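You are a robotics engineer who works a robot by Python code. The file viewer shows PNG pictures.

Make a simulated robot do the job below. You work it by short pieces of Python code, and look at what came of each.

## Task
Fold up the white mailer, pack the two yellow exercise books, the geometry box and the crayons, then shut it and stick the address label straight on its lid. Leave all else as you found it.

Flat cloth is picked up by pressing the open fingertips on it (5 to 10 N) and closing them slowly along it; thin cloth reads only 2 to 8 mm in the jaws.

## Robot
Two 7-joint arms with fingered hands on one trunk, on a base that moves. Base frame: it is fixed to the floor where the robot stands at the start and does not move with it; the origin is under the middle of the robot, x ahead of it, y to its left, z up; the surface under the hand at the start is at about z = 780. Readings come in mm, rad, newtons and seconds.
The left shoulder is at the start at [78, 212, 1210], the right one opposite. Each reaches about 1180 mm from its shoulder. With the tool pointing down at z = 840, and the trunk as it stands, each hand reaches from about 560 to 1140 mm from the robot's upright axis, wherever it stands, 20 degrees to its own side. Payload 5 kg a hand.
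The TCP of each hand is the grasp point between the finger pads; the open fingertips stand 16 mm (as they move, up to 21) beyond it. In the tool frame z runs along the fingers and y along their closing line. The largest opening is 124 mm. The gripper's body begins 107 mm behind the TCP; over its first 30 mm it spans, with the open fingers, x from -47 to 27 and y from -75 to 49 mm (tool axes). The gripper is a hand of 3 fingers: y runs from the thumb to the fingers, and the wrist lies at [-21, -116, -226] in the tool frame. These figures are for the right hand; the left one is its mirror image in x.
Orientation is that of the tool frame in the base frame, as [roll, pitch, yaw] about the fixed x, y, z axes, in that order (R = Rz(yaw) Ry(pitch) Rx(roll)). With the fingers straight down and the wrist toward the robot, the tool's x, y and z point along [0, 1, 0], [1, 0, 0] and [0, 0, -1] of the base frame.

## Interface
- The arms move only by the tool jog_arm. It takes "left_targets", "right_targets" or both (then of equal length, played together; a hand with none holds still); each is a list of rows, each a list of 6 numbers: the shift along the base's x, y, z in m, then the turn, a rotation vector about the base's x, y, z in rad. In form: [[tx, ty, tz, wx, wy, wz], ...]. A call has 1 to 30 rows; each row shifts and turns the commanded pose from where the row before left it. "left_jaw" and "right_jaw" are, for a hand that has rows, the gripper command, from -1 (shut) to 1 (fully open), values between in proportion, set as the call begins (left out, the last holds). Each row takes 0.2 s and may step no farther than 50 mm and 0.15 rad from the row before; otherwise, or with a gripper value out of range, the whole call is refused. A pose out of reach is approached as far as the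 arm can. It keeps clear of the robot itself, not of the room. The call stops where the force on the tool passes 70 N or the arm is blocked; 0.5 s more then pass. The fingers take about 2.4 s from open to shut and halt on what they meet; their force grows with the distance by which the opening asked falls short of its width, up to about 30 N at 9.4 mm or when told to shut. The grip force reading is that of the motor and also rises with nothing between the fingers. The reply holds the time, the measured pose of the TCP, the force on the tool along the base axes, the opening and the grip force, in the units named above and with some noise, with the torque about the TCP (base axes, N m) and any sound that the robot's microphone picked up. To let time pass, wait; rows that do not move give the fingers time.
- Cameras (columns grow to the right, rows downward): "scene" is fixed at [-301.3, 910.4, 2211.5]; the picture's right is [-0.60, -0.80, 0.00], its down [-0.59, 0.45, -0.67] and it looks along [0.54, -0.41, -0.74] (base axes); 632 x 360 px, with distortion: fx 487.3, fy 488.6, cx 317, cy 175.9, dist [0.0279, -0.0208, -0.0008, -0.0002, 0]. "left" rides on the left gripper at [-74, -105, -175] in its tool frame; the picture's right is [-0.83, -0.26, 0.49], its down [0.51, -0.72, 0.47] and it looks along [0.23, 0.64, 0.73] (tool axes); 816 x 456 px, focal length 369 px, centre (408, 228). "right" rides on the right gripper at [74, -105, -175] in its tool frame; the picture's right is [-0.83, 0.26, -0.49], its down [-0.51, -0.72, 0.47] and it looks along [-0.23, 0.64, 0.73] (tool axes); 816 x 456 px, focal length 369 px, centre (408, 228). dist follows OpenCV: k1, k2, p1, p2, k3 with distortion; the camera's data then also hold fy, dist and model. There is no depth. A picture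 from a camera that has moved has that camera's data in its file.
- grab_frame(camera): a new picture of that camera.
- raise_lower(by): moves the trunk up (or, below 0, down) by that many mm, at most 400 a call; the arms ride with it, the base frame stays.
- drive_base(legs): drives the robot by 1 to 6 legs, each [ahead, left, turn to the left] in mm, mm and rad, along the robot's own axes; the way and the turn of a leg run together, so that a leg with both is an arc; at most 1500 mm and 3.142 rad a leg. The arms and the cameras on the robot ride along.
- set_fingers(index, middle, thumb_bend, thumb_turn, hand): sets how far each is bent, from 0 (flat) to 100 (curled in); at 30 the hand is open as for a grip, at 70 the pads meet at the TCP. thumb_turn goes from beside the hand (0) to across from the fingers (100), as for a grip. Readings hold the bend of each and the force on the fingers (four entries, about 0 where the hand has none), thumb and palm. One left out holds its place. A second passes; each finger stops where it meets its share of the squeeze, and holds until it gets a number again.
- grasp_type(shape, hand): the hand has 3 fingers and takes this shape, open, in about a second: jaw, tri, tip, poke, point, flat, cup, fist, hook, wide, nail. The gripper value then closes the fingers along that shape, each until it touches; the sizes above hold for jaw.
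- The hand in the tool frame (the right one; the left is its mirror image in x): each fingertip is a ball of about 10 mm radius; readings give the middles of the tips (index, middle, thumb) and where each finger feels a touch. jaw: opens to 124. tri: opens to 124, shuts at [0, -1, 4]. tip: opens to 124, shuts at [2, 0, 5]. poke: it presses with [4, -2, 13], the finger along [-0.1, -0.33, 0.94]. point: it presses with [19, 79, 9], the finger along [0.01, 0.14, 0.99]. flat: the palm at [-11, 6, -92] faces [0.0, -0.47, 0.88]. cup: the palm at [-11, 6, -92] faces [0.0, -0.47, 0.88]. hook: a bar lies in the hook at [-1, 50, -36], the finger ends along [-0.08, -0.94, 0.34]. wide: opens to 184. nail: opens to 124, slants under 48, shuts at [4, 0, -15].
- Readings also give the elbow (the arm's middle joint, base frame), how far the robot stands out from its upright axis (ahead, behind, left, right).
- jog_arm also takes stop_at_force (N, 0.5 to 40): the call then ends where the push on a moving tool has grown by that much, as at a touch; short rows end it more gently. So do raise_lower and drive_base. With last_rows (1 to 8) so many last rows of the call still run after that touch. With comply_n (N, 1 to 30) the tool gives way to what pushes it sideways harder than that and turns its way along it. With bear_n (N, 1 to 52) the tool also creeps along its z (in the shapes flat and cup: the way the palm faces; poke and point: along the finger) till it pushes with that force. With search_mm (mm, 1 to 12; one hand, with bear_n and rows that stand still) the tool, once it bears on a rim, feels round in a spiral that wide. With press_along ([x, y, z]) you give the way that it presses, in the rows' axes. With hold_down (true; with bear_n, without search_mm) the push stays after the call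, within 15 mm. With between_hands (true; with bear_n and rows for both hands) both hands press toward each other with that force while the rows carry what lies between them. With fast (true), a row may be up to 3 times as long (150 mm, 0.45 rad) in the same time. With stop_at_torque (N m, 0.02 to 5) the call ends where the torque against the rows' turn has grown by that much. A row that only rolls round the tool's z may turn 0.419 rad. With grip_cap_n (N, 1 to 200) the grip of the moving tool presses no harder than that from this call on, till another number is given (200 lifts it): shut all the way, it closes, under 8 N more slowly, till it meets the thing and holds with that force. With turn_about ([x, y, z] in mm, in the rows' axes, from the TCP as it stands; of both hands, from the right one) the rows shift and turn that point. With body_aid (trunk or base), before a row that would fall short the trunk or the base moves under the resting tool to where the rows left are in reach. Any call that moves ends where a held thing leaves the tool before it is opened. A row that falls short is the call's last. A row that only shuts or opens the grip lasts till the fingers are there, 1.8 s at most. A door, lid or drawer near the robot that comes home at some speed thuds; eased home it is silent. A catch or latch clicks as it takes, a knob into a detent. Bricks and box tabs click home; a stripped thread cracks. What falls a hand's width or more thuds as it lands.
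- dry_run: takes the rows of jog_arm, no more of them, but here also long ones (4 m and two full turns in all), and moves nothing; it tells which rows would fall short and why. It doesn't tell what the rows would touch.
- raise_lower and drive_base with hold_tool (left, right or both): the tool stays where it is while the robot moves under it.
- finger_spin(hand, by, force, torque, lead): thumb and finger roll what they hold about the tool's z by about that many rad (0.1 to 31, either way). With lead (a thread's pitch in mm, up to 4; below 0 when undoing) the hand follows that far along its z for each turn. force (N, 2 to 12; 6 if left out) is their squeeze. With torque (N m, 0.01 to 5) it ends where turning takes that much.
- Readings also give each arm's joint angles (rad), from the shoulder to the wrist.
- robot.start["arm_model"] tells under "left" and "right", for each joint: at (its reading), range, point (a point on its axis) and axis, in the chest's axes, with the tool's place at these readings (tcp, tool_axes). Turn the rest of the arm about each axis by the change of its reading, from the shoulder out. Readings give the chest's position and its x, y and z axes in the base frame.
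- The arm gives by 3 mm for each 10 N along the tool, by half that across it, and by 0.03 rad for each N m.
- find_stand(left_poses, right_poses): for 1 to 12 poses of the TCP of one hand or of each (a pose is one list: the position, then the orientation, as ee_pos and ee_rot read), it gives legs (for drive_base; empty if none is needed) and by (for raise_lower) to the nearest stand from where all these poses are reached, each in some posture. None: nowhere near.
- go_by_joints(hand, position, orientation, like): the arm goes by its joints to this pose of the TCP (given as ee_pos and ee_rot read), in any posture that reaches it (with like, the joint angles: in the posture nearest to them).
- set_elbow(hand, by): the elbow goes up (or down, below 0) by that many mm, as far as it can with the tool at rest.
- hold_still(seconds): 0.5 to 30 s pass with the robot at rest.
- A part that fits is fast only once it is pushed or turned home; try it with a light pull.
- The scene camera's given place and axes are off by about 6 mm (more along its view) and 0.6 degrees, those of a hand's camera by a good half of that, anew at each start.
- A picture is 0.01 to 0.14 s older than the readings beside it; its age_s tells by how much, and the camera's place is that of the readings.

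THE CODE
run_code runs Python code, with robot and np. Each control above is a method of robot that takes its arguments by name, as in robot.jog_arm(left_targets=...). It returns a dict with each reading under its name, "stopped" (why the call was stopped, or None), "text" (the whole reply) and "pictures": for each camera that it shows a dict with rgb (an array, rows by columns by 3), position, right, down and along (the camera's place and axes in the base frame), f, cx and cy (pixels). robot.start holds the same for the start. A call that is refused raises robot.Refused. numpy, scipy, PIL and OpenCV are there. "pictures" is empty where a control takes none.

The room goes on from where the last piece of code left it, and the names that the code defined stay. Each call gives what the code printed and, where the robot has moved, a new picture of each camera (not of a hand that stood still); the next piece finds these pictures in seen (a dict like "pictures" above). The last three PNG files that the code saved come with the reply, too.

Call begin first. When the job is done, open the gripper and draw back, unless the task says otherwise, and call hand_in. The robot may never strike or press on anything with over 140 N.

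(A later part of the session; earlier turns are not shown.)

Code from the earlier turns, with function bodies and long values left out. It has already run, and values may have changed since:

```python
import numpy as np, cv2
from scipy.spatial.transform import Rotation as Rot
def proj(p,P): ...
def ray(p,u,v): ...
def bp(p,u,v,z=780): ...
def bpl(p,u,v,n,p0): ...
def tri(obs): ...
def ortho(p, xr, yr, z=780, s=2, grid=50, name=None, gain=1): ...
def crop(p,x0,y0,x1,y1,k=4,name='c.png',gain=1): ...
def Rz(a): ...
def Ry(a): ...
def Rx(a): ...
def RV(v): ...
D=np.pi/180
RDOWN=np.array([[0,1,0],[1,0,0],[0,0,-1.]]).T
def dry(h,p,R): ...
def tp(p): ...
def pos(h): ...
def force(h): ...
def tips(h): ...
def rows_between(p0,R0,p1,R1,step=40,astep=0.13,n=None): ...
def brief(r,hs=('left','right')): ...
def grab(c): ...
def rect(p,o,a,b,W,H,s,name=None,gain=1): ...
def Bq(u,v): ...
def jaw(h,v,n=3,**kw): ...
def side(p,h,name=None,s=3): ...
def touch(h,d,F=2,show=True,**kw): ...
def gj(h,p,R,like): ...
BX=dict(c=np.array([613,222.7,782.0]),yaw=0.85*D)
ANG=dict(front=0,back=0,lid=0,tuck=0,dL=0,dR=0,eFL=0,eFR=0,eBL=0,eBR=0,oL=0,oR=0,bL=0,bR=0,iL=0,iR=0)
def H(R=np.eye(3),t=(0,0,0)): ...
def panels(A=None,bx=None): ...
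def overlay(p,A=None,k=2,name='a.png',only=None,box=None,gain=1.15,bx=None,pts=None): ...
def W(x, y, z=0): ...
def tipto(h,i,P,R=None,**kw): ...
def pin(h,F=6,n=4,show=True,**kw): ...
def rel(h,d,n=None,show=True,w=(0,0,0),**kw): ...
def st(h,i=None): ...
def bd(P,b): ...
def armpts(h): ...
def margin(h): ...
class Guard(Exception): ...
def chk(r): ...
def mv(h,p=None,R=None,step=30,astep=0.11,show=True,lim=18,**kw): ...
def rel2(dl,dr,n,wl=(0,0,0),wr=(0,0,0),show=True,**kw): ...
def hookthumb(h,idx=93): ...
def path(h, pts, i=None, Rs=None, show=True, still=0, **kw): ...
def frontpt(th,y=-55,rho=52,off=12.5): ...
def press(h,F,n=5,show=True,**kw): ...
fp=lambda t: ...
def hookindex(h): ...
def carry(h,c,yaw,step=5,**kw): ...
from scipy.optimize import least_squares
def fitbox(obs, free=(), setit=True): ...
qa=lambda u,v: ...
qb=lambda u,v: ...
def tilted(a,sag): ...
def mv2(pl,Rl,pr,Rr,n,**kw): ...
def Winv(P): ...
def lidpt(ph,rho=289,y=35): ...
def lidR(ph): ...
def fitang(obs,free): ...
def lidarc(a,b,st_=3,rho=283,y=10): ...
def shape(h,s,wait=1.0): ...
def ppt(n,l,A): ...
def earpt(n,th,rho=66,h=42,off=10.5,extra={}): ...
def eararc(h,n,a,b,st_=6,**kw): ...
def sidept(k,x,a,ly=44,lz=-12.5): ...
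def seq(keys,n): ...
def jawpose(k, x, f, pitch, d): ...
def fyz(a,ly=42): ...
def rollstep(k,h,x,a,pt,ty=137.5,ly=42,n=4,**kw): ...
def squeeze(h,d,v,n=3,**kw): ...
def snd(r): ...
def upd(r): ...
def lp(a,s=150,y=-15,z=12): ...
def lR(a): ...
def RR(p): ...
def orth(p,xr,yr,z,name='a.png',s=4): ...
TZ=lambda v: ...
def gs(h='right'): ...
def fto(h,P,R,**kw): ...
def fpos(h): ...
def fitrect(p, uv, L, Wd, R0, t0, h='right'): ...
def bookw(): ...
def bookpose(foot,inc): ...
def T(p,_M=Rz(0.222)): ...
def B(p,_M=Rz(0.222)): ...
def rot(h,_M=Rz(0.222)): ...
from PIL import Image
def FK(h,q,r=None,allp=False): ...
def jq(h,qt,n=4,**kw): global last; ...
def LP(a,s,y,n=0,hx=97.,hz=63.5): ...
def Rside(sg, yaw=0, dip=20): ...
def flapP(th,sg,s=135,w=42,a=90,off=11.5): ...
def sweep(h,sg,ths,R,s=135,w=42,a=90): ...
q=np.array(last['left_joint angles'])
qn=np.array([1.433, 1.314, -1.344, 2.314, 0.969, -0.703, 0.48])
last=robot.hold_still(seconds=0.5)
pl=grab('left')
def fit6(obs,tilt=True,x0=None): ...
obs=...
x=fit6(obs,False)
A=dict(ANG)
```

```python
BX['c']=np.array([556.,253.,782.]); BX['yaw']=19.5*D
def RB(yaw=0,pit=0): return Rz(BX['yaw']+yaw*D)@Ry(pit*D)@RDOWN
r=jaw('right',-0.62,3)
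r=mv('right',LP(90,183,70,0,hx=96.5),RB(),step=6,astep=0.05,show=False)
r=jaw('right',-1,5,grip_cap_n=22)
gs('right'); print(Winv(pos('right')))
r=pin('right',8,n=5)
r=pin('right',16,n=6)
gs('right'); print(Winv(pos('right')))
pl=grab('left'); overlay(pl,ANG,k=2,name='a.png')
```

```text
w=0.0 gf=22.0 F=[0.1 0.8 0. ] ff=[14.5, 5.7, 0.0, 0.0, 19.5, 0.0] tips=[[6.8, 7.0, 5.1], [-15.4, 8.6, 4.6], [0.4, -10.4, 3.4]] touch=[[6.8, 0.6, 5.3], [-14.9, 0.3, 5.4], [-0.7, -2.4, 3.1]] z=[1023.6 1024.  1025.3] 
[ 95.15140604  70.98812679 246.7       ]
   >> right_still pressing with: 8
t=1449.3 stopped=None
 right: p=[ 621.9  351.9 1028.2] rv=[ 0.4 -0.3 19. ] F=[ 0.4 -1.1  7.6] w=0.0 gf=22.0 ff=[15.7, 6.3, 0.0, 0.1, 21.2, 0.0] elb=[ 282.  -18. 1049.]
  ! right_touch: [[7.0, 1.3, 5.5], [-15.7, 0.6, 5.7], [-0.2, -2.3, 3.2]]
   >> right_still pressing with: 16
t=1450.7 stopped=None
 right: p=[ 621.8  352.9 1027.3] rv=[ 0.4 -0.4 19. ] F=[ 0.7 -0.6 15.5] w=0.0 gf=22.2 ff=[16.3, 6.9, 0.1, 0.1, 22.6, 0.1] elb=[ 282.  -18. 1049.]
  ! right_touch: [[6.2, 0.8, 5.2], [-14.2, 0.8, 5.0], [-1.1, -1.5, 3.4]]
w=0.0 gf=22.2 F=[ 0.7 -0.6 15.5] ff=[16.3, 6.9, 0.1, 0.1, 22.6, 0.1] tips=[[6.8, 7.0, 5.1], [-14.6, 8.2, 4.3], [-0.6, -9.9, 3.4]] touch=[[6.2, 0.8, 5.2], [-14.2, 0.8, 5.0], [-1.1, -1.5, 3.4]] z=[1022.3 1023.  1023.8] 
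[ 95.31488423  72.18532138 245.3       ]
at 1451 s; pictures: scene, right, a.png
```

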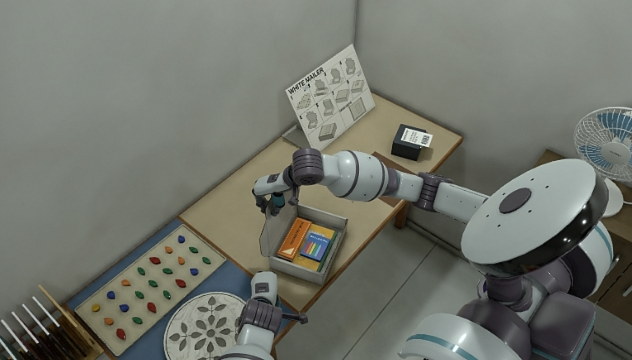

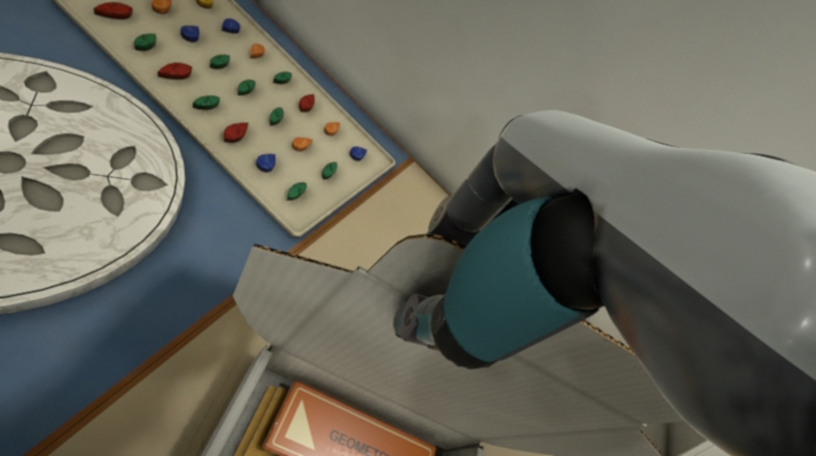

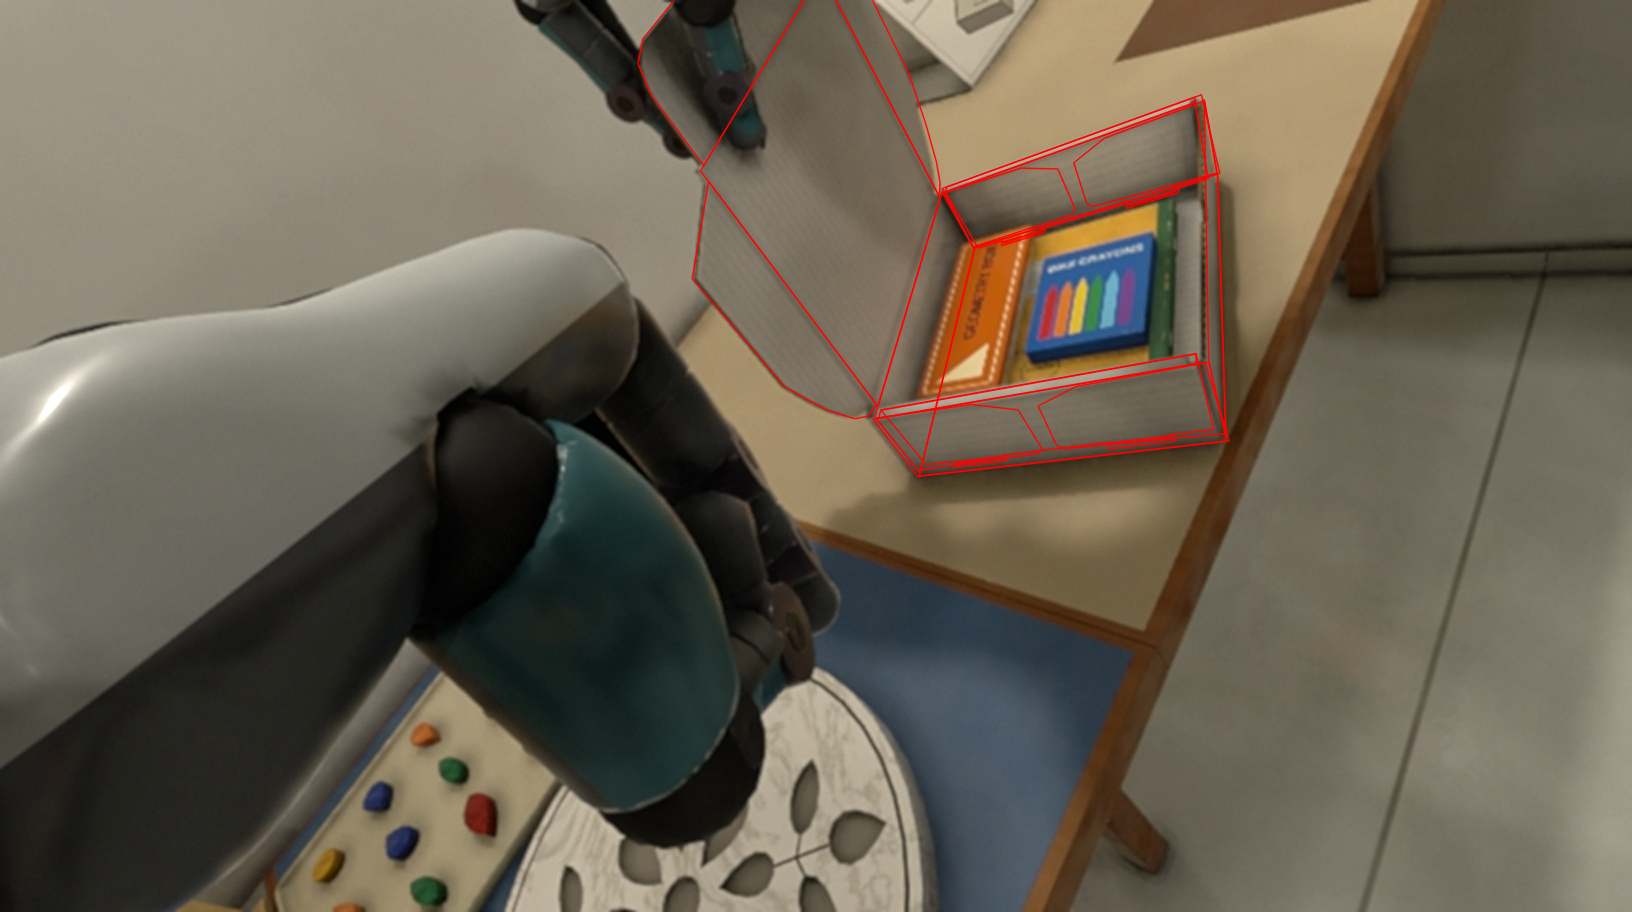

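```python
def Rside(sg,yaw=0,dip=20):
    return Rz(BX['yaw']+sg*yaw*D)@Rx(-sg*(90-dip)*D)@RDOWN
HX=95.5
def flapP(th,sg,s=140,w=44,a=90,off=11.5):
    t=th*D
    y=112.5+w*np.cos(t)+off*np.sin(t); n=w*np.sin(t)-off*np.cos(t)
    return LP(a,s,sg*y,n,hx=HX)
Rf=Rside(1,10,30)
def bdir(x,y,z=0): return Rz(BX['yaw'])@np.array([x,y,z],float)
P=flapP(-20,1)
r=tipto('left',0,P+bdir(6,70),Rf,step=25,astep=0.08); print(r['left_joint angles'])
r=tipto('left',0,P,Rf,step=12,stop_at_force=3)
r=sweep('left',1,[0,15,30,45],Rf,s=140,w=44); print(r['left_joint angles'])
pr=grab('right'); A=dict(ANG); A['dL']=45; overlay(pr,A,k=2,name='b.png')
```

```text
>> right_still pressing with: 16
   >> right_still pressing with: 16
t=1456.1 stopped=None
 left: p=[601.3 504.7 982. ] rv=[-58.5 -15.6  26.9] F=[0.4 0.3 0. ] w=0.0 gf=0.1 ff=[0.0, 0.1, 0.0, 0.0, 0.0, 0.1] elb=[  89.  942. 1060.]
  ! right_touch: [[7.9, 1.7, 4.3], [-16.5, 0.7, 5.1], [-1.3, -1.8, 2.7]]
   margin 231 table
[0.859, 0.937, -0.815, 2.046, 0.227, -0.709, 2.1]
   >> right_still pressing with: 16
t=1459.3 stopped=None
 left: p=[615.7 439.6 985.8] rv=[-58.4 -15.7  26.8] F=[ 0.2  0.1 -0.6] w=0.0 gf=0.1 ff=[0.0, 0.0, 0.1, 0.1, 0.1, 0.0] elb=[ 130.  893. 1026.]
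  ! right_touch: [[6.9, 0.6, 4.3], [-16.5, 1.0, 5.3], [-1.1, -2.2, 2.5]]
   margin 216 table
   >> right_still pressing with: 16
0 [106.6 155.8 202.6] F [-0.2 -0.5  0.8] ff [0.0, 0.1, 0.0, 0.1, 0.1, 0.1] None | hold [-0.  -0.5 15.7] None
   >> right_still pressing with: 16
15 [ 97.2 156.7 201.3] F [ 1.5 -1.1  0.3] ff [1.7, 0.1, 0.1, 0.0, 0.0, 0.1] [[-4.3, -5.1, 4.4], None, None] | hold [-0.9 -0.8 16.6] None
   >> right_still pressing with: 16
30 [ 80.7 158.2 204. ] F [ 4.7  0.7 -0.7] ff [3.7, 0.1, 0.0, 0.0, 0.0, 0.1] [[-5.2, -5.1, 6.3], None, None] | hold [-2.5 -1.7 15.6] None
   >> right_still pressing with: 16
45 [ 74.  151.5 204.6] F [ 2.4  2.7 -1.4] ff [3.6, 0.1, 0.0, 0.0, 0.1, 0.1] [[-5.4, -4.4, 8.6], None, None] | hold [-2.1 -0.6 16.7] None
[0.85, 0.812, -0.852, 2.129, 0.108, -0.878, 2.128]
at 1464 s; pictures: scene, left, b.png
```

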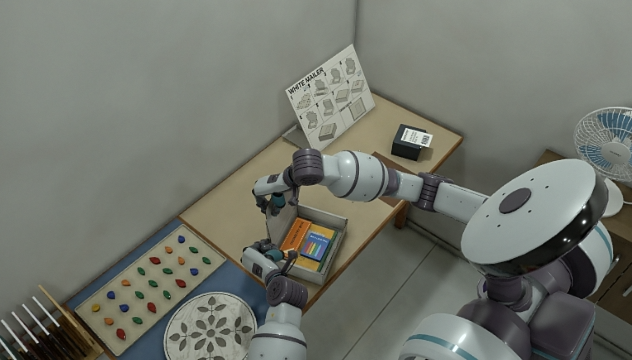

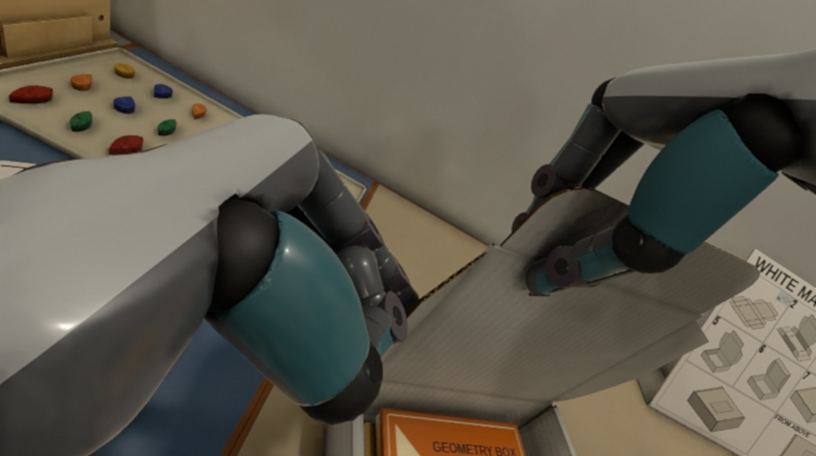

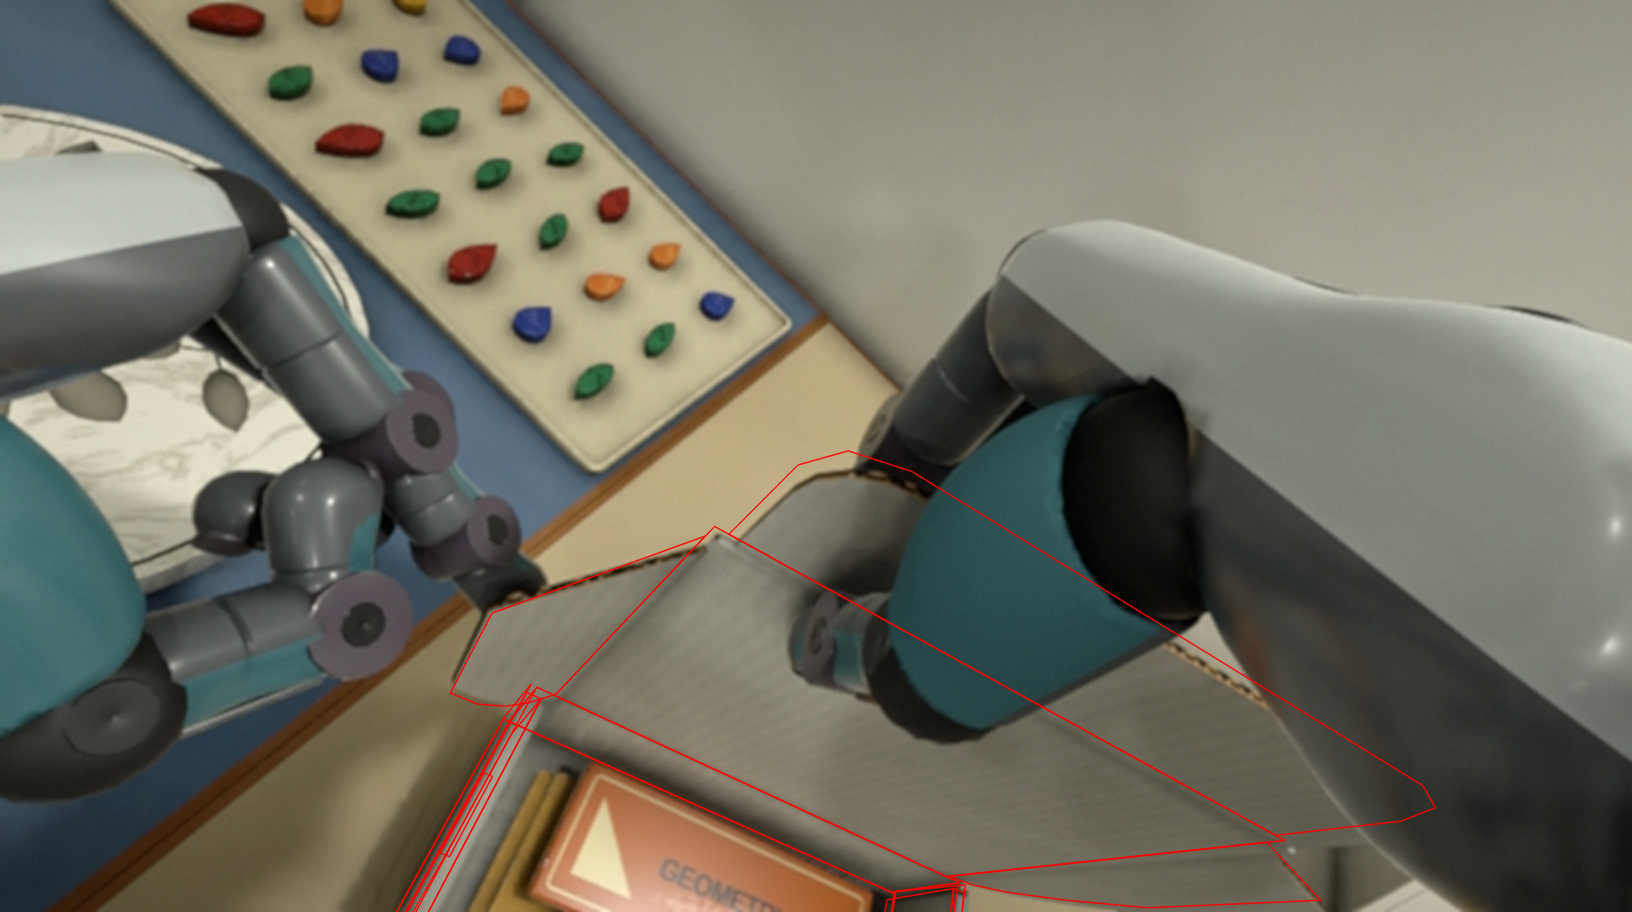

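```python
r=sweep('left',1,[60,75,90,102,113],Rf,s=140,w=42)
last=robot.hold_still(seconds=1.0); upd(last)
pr=grab('right'); A=dict(ANG); A['dL']=112; overlay(pr,A,k=2,name='a.png')
r=sweep('left',1,[100,90,80,70,55],Rf,s=140,w=42)
pr=grab('right'); A=dict(ANG); A['dL']=85; overlay(pr,A,k=2,name='b.png')
```

```text
>> right_still pressing with: 16
60 [ 62.4 144.9 202.8] F [2.6 2.9 0.7] ff [3.4, 0.0, 0.0, 0.0, 0.1, 0.1] [[-7.7, -4.4, 8.5], None, None] | hold [-1.3 -1.9 15.4] None
   >> right_still pressing with: 16
75 [ 57.7 134.4 204.2] F [ 0.9  4.9 -0.6] ff [3.8, 0.0, 0.0, 0.1, 0.1, 0.0] [[-9.7, 1.2, 13.7], None, None] | hold [-1.3 -2.1 15.7] None
   >> right_still pressing with: 16
90 [ 51.6 122.1 205. ] F [-1.6  2.5  0.2] ff [2.6, 0.1, 0.1, 0.0, 0.1, 0.1] [[-8.1, 3.1, 14.6], None, None] | hold [ 1.7 -0.6 15.1] None
   >> right_still pressing with: 16
102 [ 52.4 115.5 203.6] F [-1.7  3.5  0.6] ff [3.3, 0.0, 0.0, 0.0, 0.1, 0.0] [[-8.1, 5.1, 15.2], None, None] | hold [ 2.2 -0.3 14.8] None
   >> right_still pressing with: 16
113 [ 55.7 108.3 203.2] F [-1.9  3.7  0.6] ff [3.3, 0.0, 0.0, 0.0, 0.0, 0.0] [[-8.0, 6.0, 15.1], None, None] | hold [ 0.7  0.2 15.4] None
   >> right_still pressing with: 16
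   >> right_still pressing with: 16
100 [ 52.4 116.6 201.3] F [-0.3  1.4 -0.4] ff [1.3, 0.1, 0.1, 0.0, 0.0, 0.1] [[-8.8, 6.1, 14.8], None, None] | hold [ 1.1 -0.7 15.7] None
   >> right_still pressing with: 16
90 [ 54.3 123.1 205.1] F [-0.1  1.1  1.1] ff [0.7, 0.0, 0.0, 0.0, 0.0, 0.1] [[-8.2, 6.1, 15.1], None, None] | hold [ 0.3 -0.6 15.7] None
   >> right_still pressing with: 16
80 [ 55.9 131.  204.8] F [-0.6 -0.5  0.2] ff [0.0, 0.1, 0.0, 0.1, 0.1, 0.0] None | hold [ 1.5 -1.  15.6] None
   >> right_still pressing with: 16
70 [ 60.9 137.5 200.8] F [ 0.3 -0.2 -0.5] ff [0.1, 0.1, 0.1, 0.0, 0.0, 0.0] None | hold [ 0.3 -1.1 16. ] None
   >> right_still pressing with: 16
55 [ 67.9 147.7 205.6] F [-0.3  0.6  0.4] ff [0.1, 0.0, 0.1, 0.0, 0.0, 0.1] None | hold [ 0.9 -0.5 15.2] None
at 1475 s; pictures: scene, left, a.png, b.png
```

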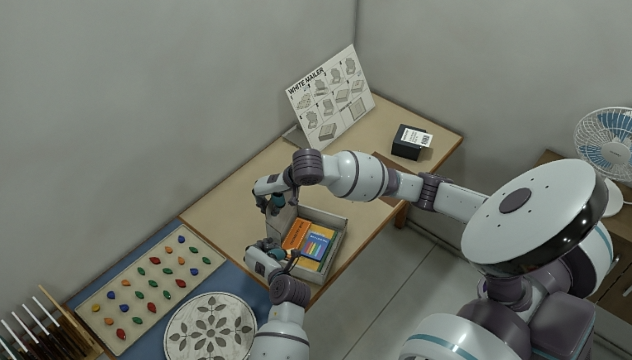

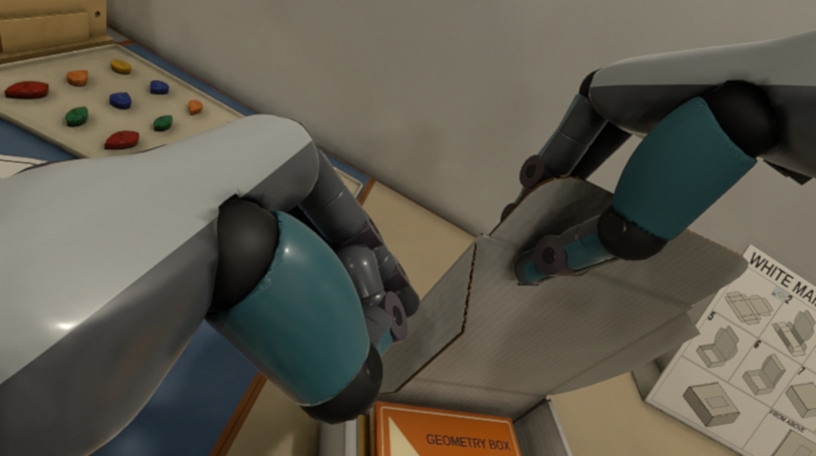

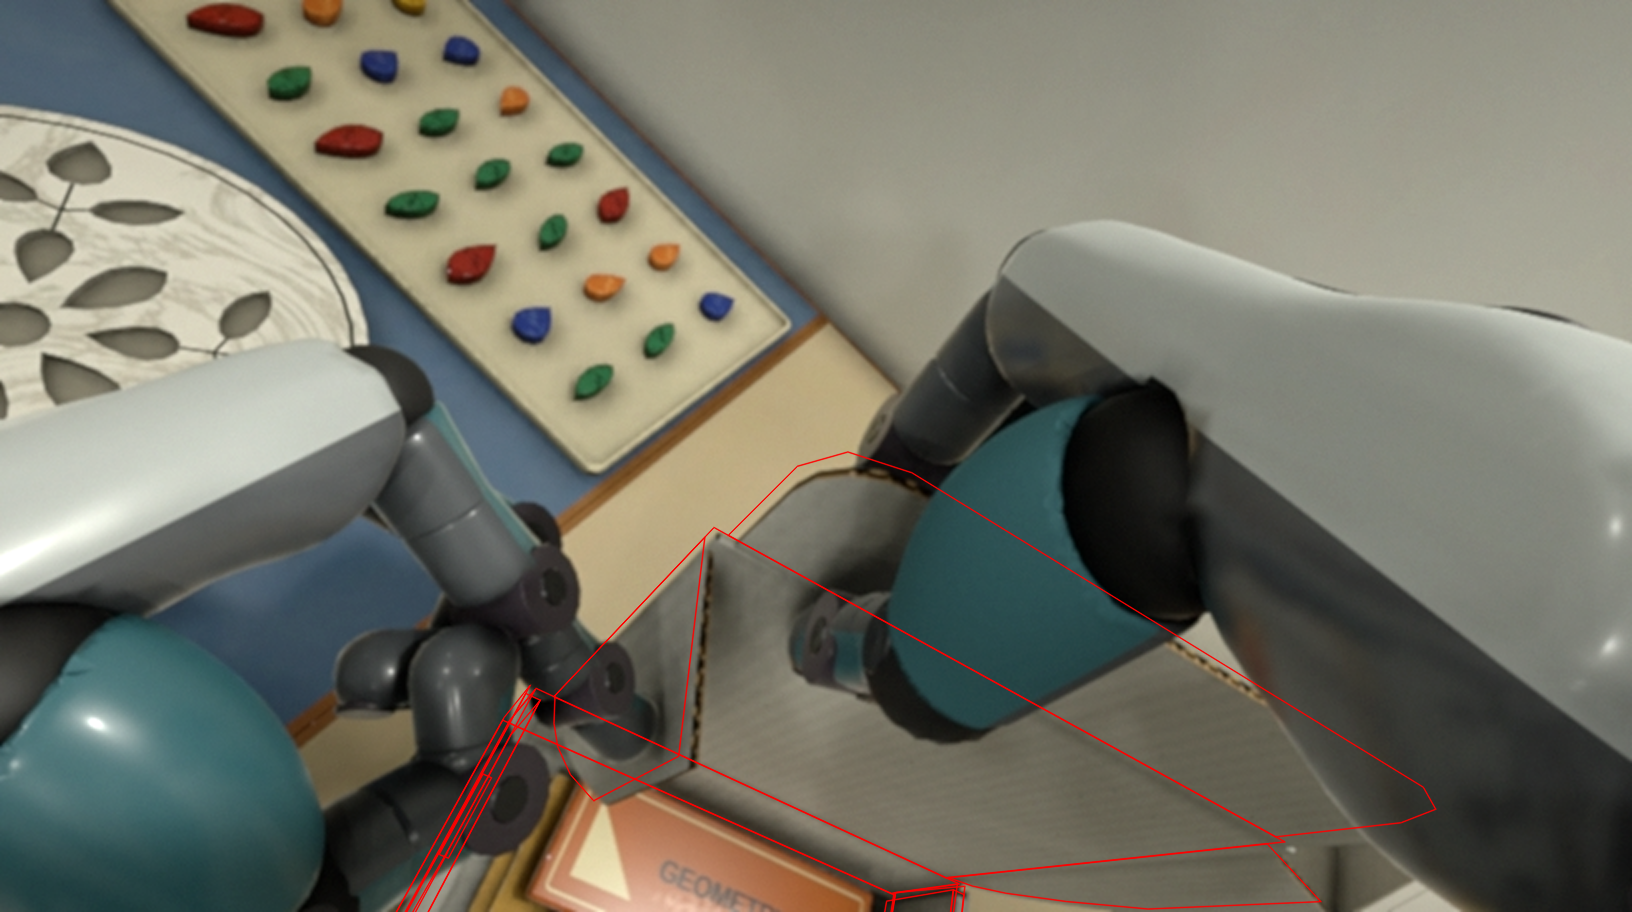

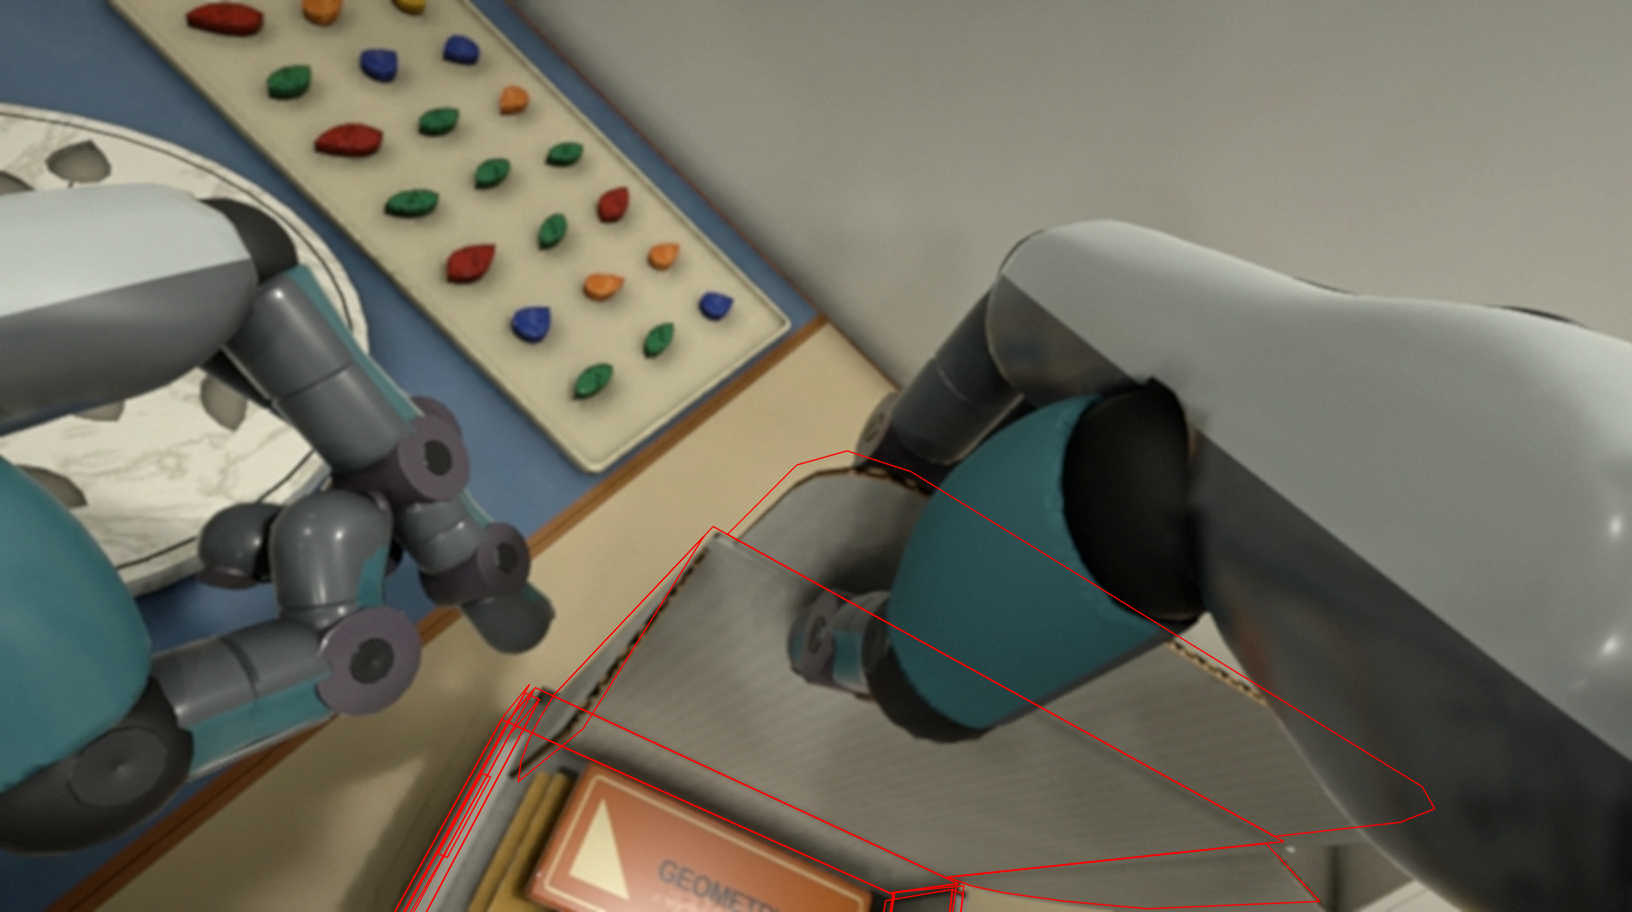

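```python
r=sweep('left',1,[75,95,110,121],Rf,s=140,w=42)
last=robot.hold_still(seconds=0.7); upd(last)
r=sweep('left',1,[100,80,55],Rf,s=140,w=42)
r=rel('left',bdir(0,50),4,show=False)
pr=grab('right'); A=dict(ANG); A['dL']=90; A['lid']=2.7; overlay(pr,A,k=2,name='b.png')
```

```text
>> right_still pressing with: 16
75 [ 57.1 133.8 201.4] F [ 0.8 -0.5 -1.1] ff [0.1, 0.0, 0.0, 0.0, 0.0, 0.0] None | hold [ 0.8 -0.8 15.2] None
   >> right_still pressing with: 16
95 [ 53.7 119.9 205.3] F [0.2 1.6 0.4] ff [1.5, 0.1, 0.0, 0.0, 0.0, 0.0] [[-9.4, 6.2, 15.2], None, None] | hold [ 0.1 -0.2 14.7] None
   >> right_still pressing with: 16
110 [ 51.3 109.4 203.2] F [-1.   1.8 -0.4] ff [1.9, 0.1, 0.1, 0.0, 0.0, 0.0] [[-7.5, 6.9, 14.5], None, None] | hold [ 1.  -0.9 15.4] None
   >> right_still pressing with: 16
121 [ 53.9  99.9 203.9] F [-0.8  3.2  0. ] ff [2.6, 0.0, 0.0, 0.1, 0.1, 0.0] [[-7.9, 5.7, 15.6], None, None] | hold [ 1.3 -1.8 15.1] None
   >> right_still pressing with: 16
   >> right_still pressing with: 16
100 [ 52.3 116.7 201.5] F [-0.6  0.8 -0.7] ff [0.9, 0.0, 0.0, 0.1, 0.0, 0.0] [[-8.1, 6.8, 15.0], None, None] | hold [ 0.7 -0.7 14.9] None
   >> right_still pressing with: 16
80 [ 55.9 130.6 206.1] F [-0.   0.4  0.5] ff [0.1, 0.0, 0.0, 0.1, 0.0, 0.0] None | hold [ 0.5 -1.6 14.2] None
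   >> right_still pressing with: 16
55 [ 66.2 146.5 202.4] F [-0.4  0.5  0.1] ff [0.0, 0.1, 0.1, 0.0, 0.0, 0.0] None | hold [ 0.3 -0.7 15.2] None
   >> right_still pressing with: 16
at 1485 s; pictures: scene, left, b.png
```

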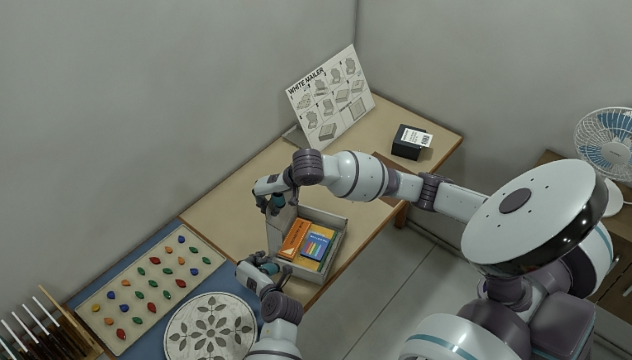

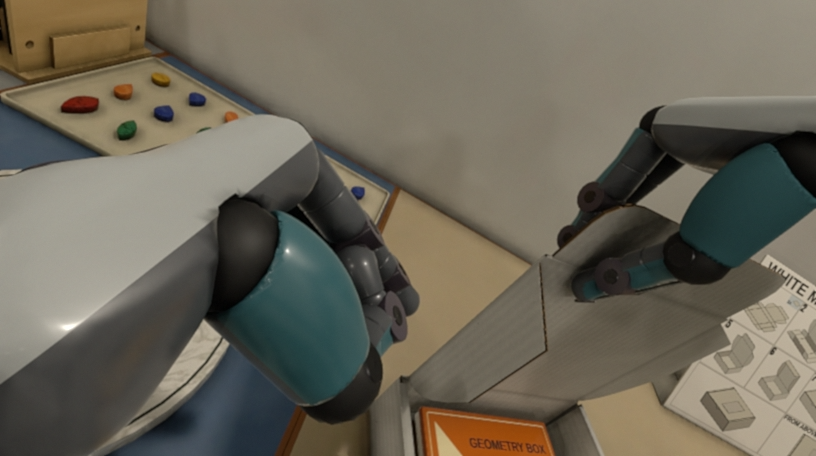

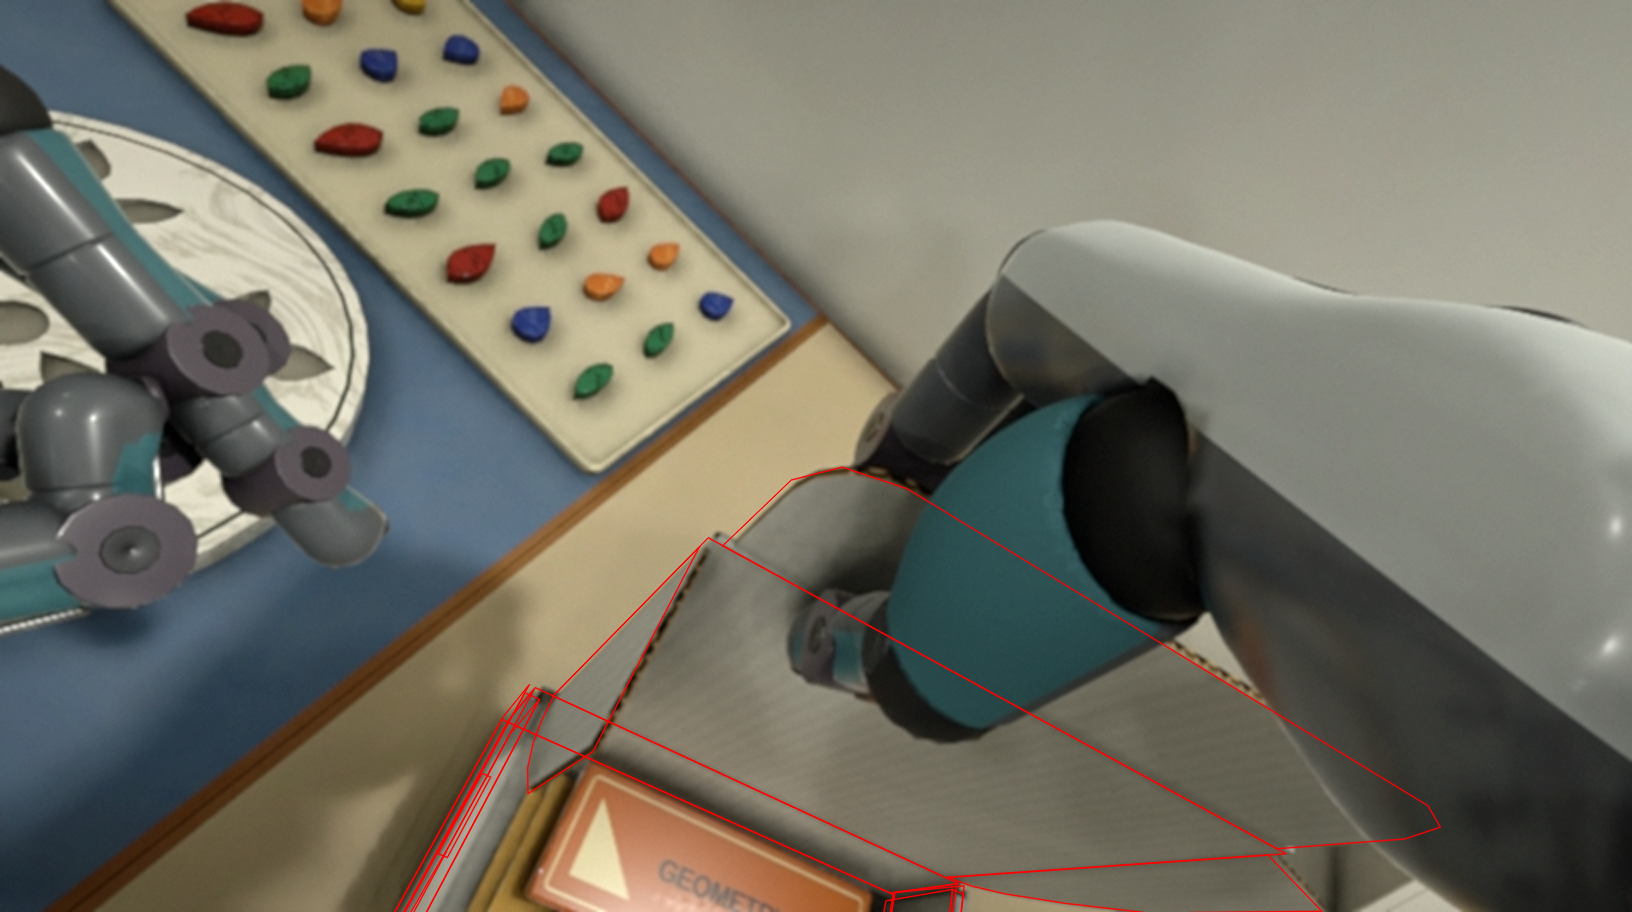

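```python
ANG['dL']=88
r=mv('left',np.array([470,540,1010.]),Rz(-30*D)@Ry(-10*D)@RDOWN,step=25,astep=0.08); print(r['left_joint angles'])
r=press('right',1,n=5,show=False)
r=jaw('right',0.1,5)
r=rel('right',bdir(30,0,0),4,show=False)
r=rel('right',bdir(10,0,85),6,show=False)
r=mv('right',np.array([600,100,1120.]),RB(0,-5),step=25)
r=mv('right',np.array([600,-20,1000.]),Rside(-1,10,45),step=25,astep=0.08); print(r['right_joint angles'])
shape('right','poke')
pr=grab('right'); pl=grab('left'); A=dict(ANG); A['lid']=-15; overlay(pr,A,k=2,name='a.png'); overlay(pl,A,k=2,name='b.png')
```

```text
>> right_still pressing with: 16
   >> right_still pressing with: 16
t=1489.6 stopped=None
 left: p=[ 469.5  542.2 1009.4] rv=[ -2.6 -10.  -30.2] F=[-0.5  0.1  0.9] w=0.0 gf=0.0 ff=[0.0, 0.0, 0.0, 0.1, 0.1, 0.0] elb=[ 101. 1002. 1222.]
  ! right_touch: [[9.3, 0.0, 4.9], [-16.0, 0.2, 5.3], [-0.1, -3.2, 2.4]]
   margin 376 table
[1.4, 1.201, -1.253, 2.279, 0.829, -0.876, 0.71]
t=1500.0 stopped=None
 right: p=[ 598.   100.5 1120.5] rv=[ 0.9 -4.7 20. ] F=[-0.1  0.3  0.5] w=66.1 gf=0.1 ff=[0.0, 0.0, 0.1, 0.0, 0.0, 0.0] elb=[ 180. -188. 1094.]
   margin 181 fan
t=1503.8 stopped=None
 right: p=[599.7 -19.9 998.4] rv=[45.   3.5  8.7] F=[ 0.5  0.4 -0.3] w=66.1 gf=0.2 ff=[0.0, 0.0, 0.1, 0.0, 0.1, 0.0] elb=[  90. -191. 1022.]
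   margin 136 cabinet
[0.771, 0.792, -0.077, 1.515, 1.546, -1.265, 0.141]
poke [[5.4, 1.9, 4.2], [-12.7, -3.9, -56.3], [8.0, -3.6, -50.0]] [70.0, 93.0, 100.0, 100.0] 0.0
at 1506 s; pictures: scene, right, left, a.png, b.png
```

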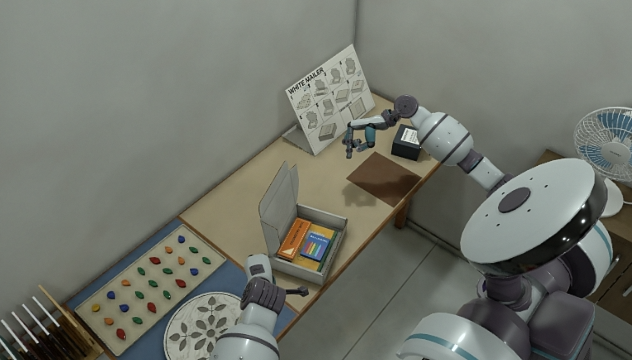

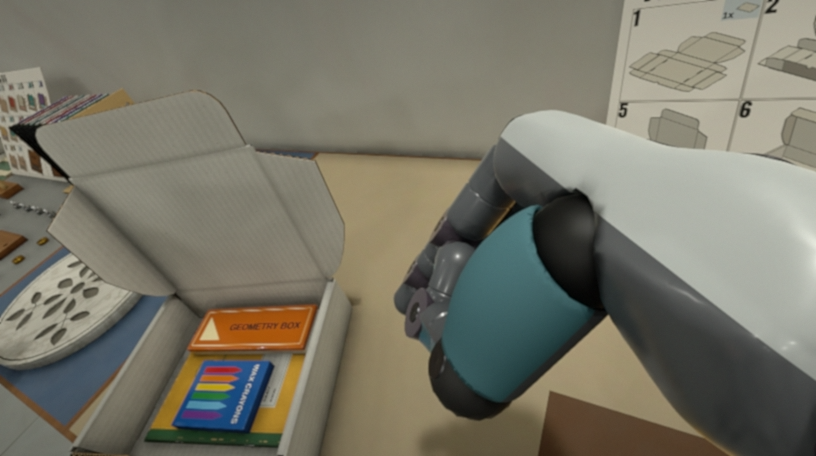

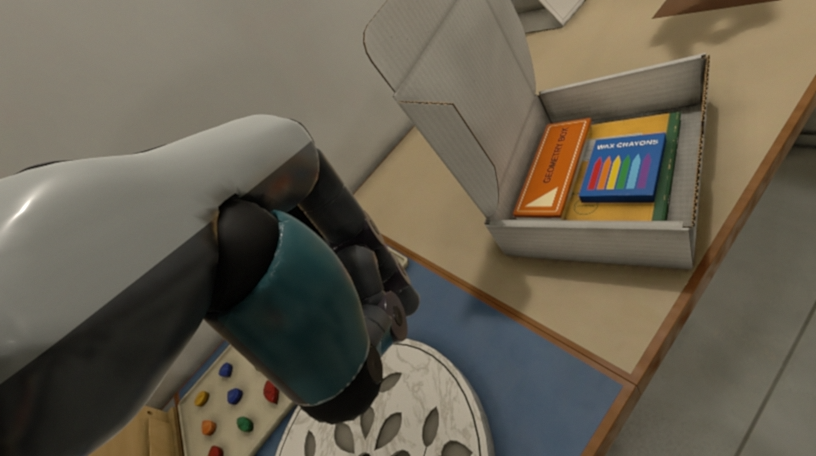

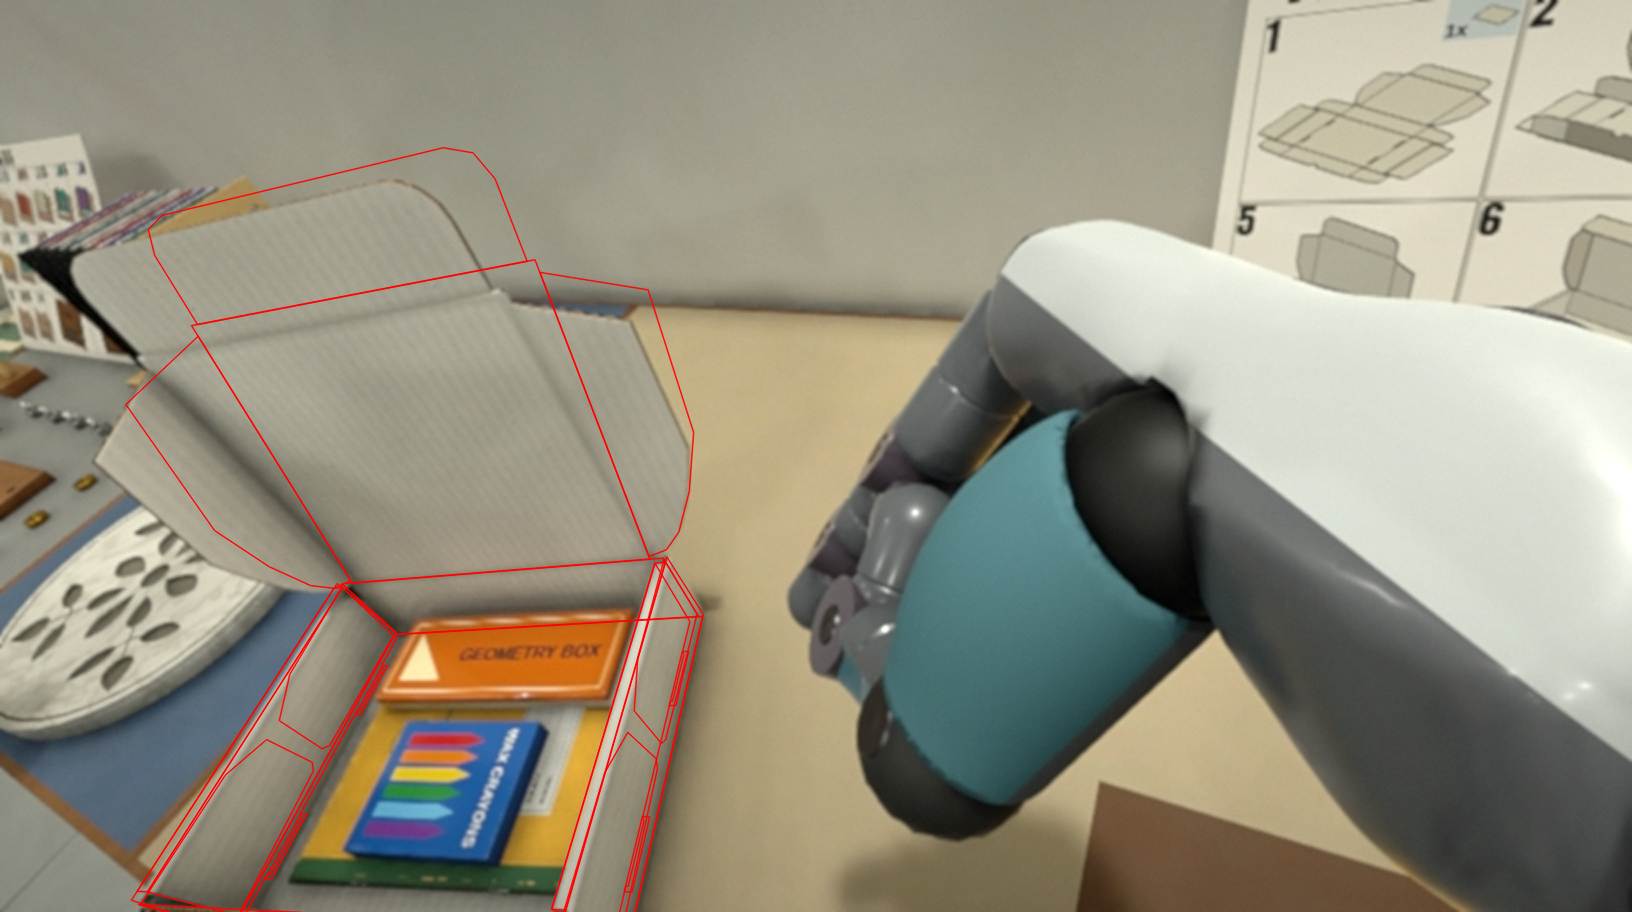

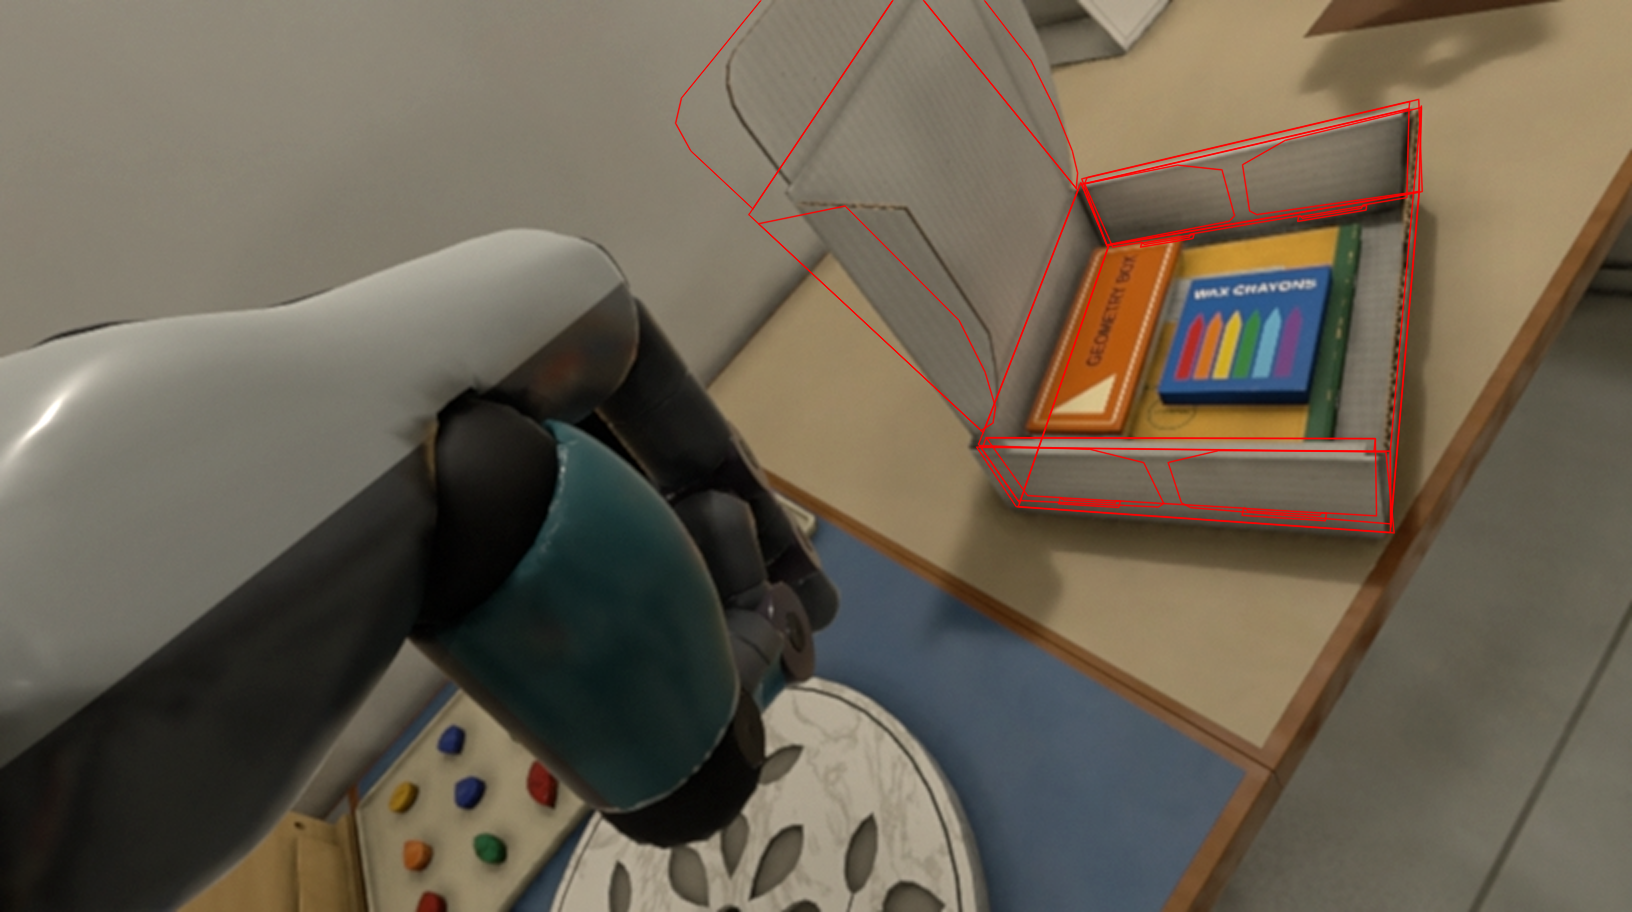

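```python
shape('left','jaw')
Pa=LP(95,290,-70,0,hx=96.5)
dry('left',np.array([560,400,1140.]),RB(-15,-5)); dry('left',Pa,RB())
r=mv('left',np.array([500,480,1140.]),RB(-30,-5),step=25,left_jaw=0.1)
r=mv('left',Pa,RB(),step=25,astep=0.08); print(r['left_joint angles'])
pr=grab('right'); pl=grab('left'); A=dict(ANG); A['lid']=-6; overlay(pr,A,k=2,name='a.png'); overlay(pl,A,k=2,name='b.png')
```

```text
jaw [[-8.5, 70.8, 3.9], [16.2, 70.8, 4.4], [-0.4, -72.4, 1.5]] [30.0, 30.0, 34.0, 97.0] 117.1
every row is in reach
left fingertips at the last pose, as now bent (base frame): [[527.0, 523.0, 1142.0], [520.0, 548.0, 1141.0], [389.0, 489.0, 1132.0]]
every row is in reach
left fingertips at the last pose, as now bent (base frame): [[689.0, 402.0, 1130.0], [677.0, 424.0, 1129.0], [565.0, 333.0, 1133.0]]
t=1512.0 stopped=None
 left: p=[ 498.6  478.5 1139.6] rv=[ -0.3  -4.8 -10.5] F=[0.1 0.9 0.1] w=67.4 gf=0.1 ff=[0.0, 0.0, 0.0, 0.0, 0.0, 0.0] elb=[ 231.  931. 1242.]
   margin 426 table
t=1515.8 stopped=None
 left: p=[ 694.   227.  1135.3] rv=[-0.2  0.1 19.5] F=[ 0.8  0.6 -0.4] w=67.4 gf=0.0 ff=[0.2, 0.1, 0.0, 0.1, 0.0, 0.0] elb=[ 395.  604. 1264.]
   margin 395 wallB
[1.792, 0.136, -1.292, 1.384, 0.744, -1.744, 1.415]
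at 1516 s; pictures: scene, left, a.png, b.png
```

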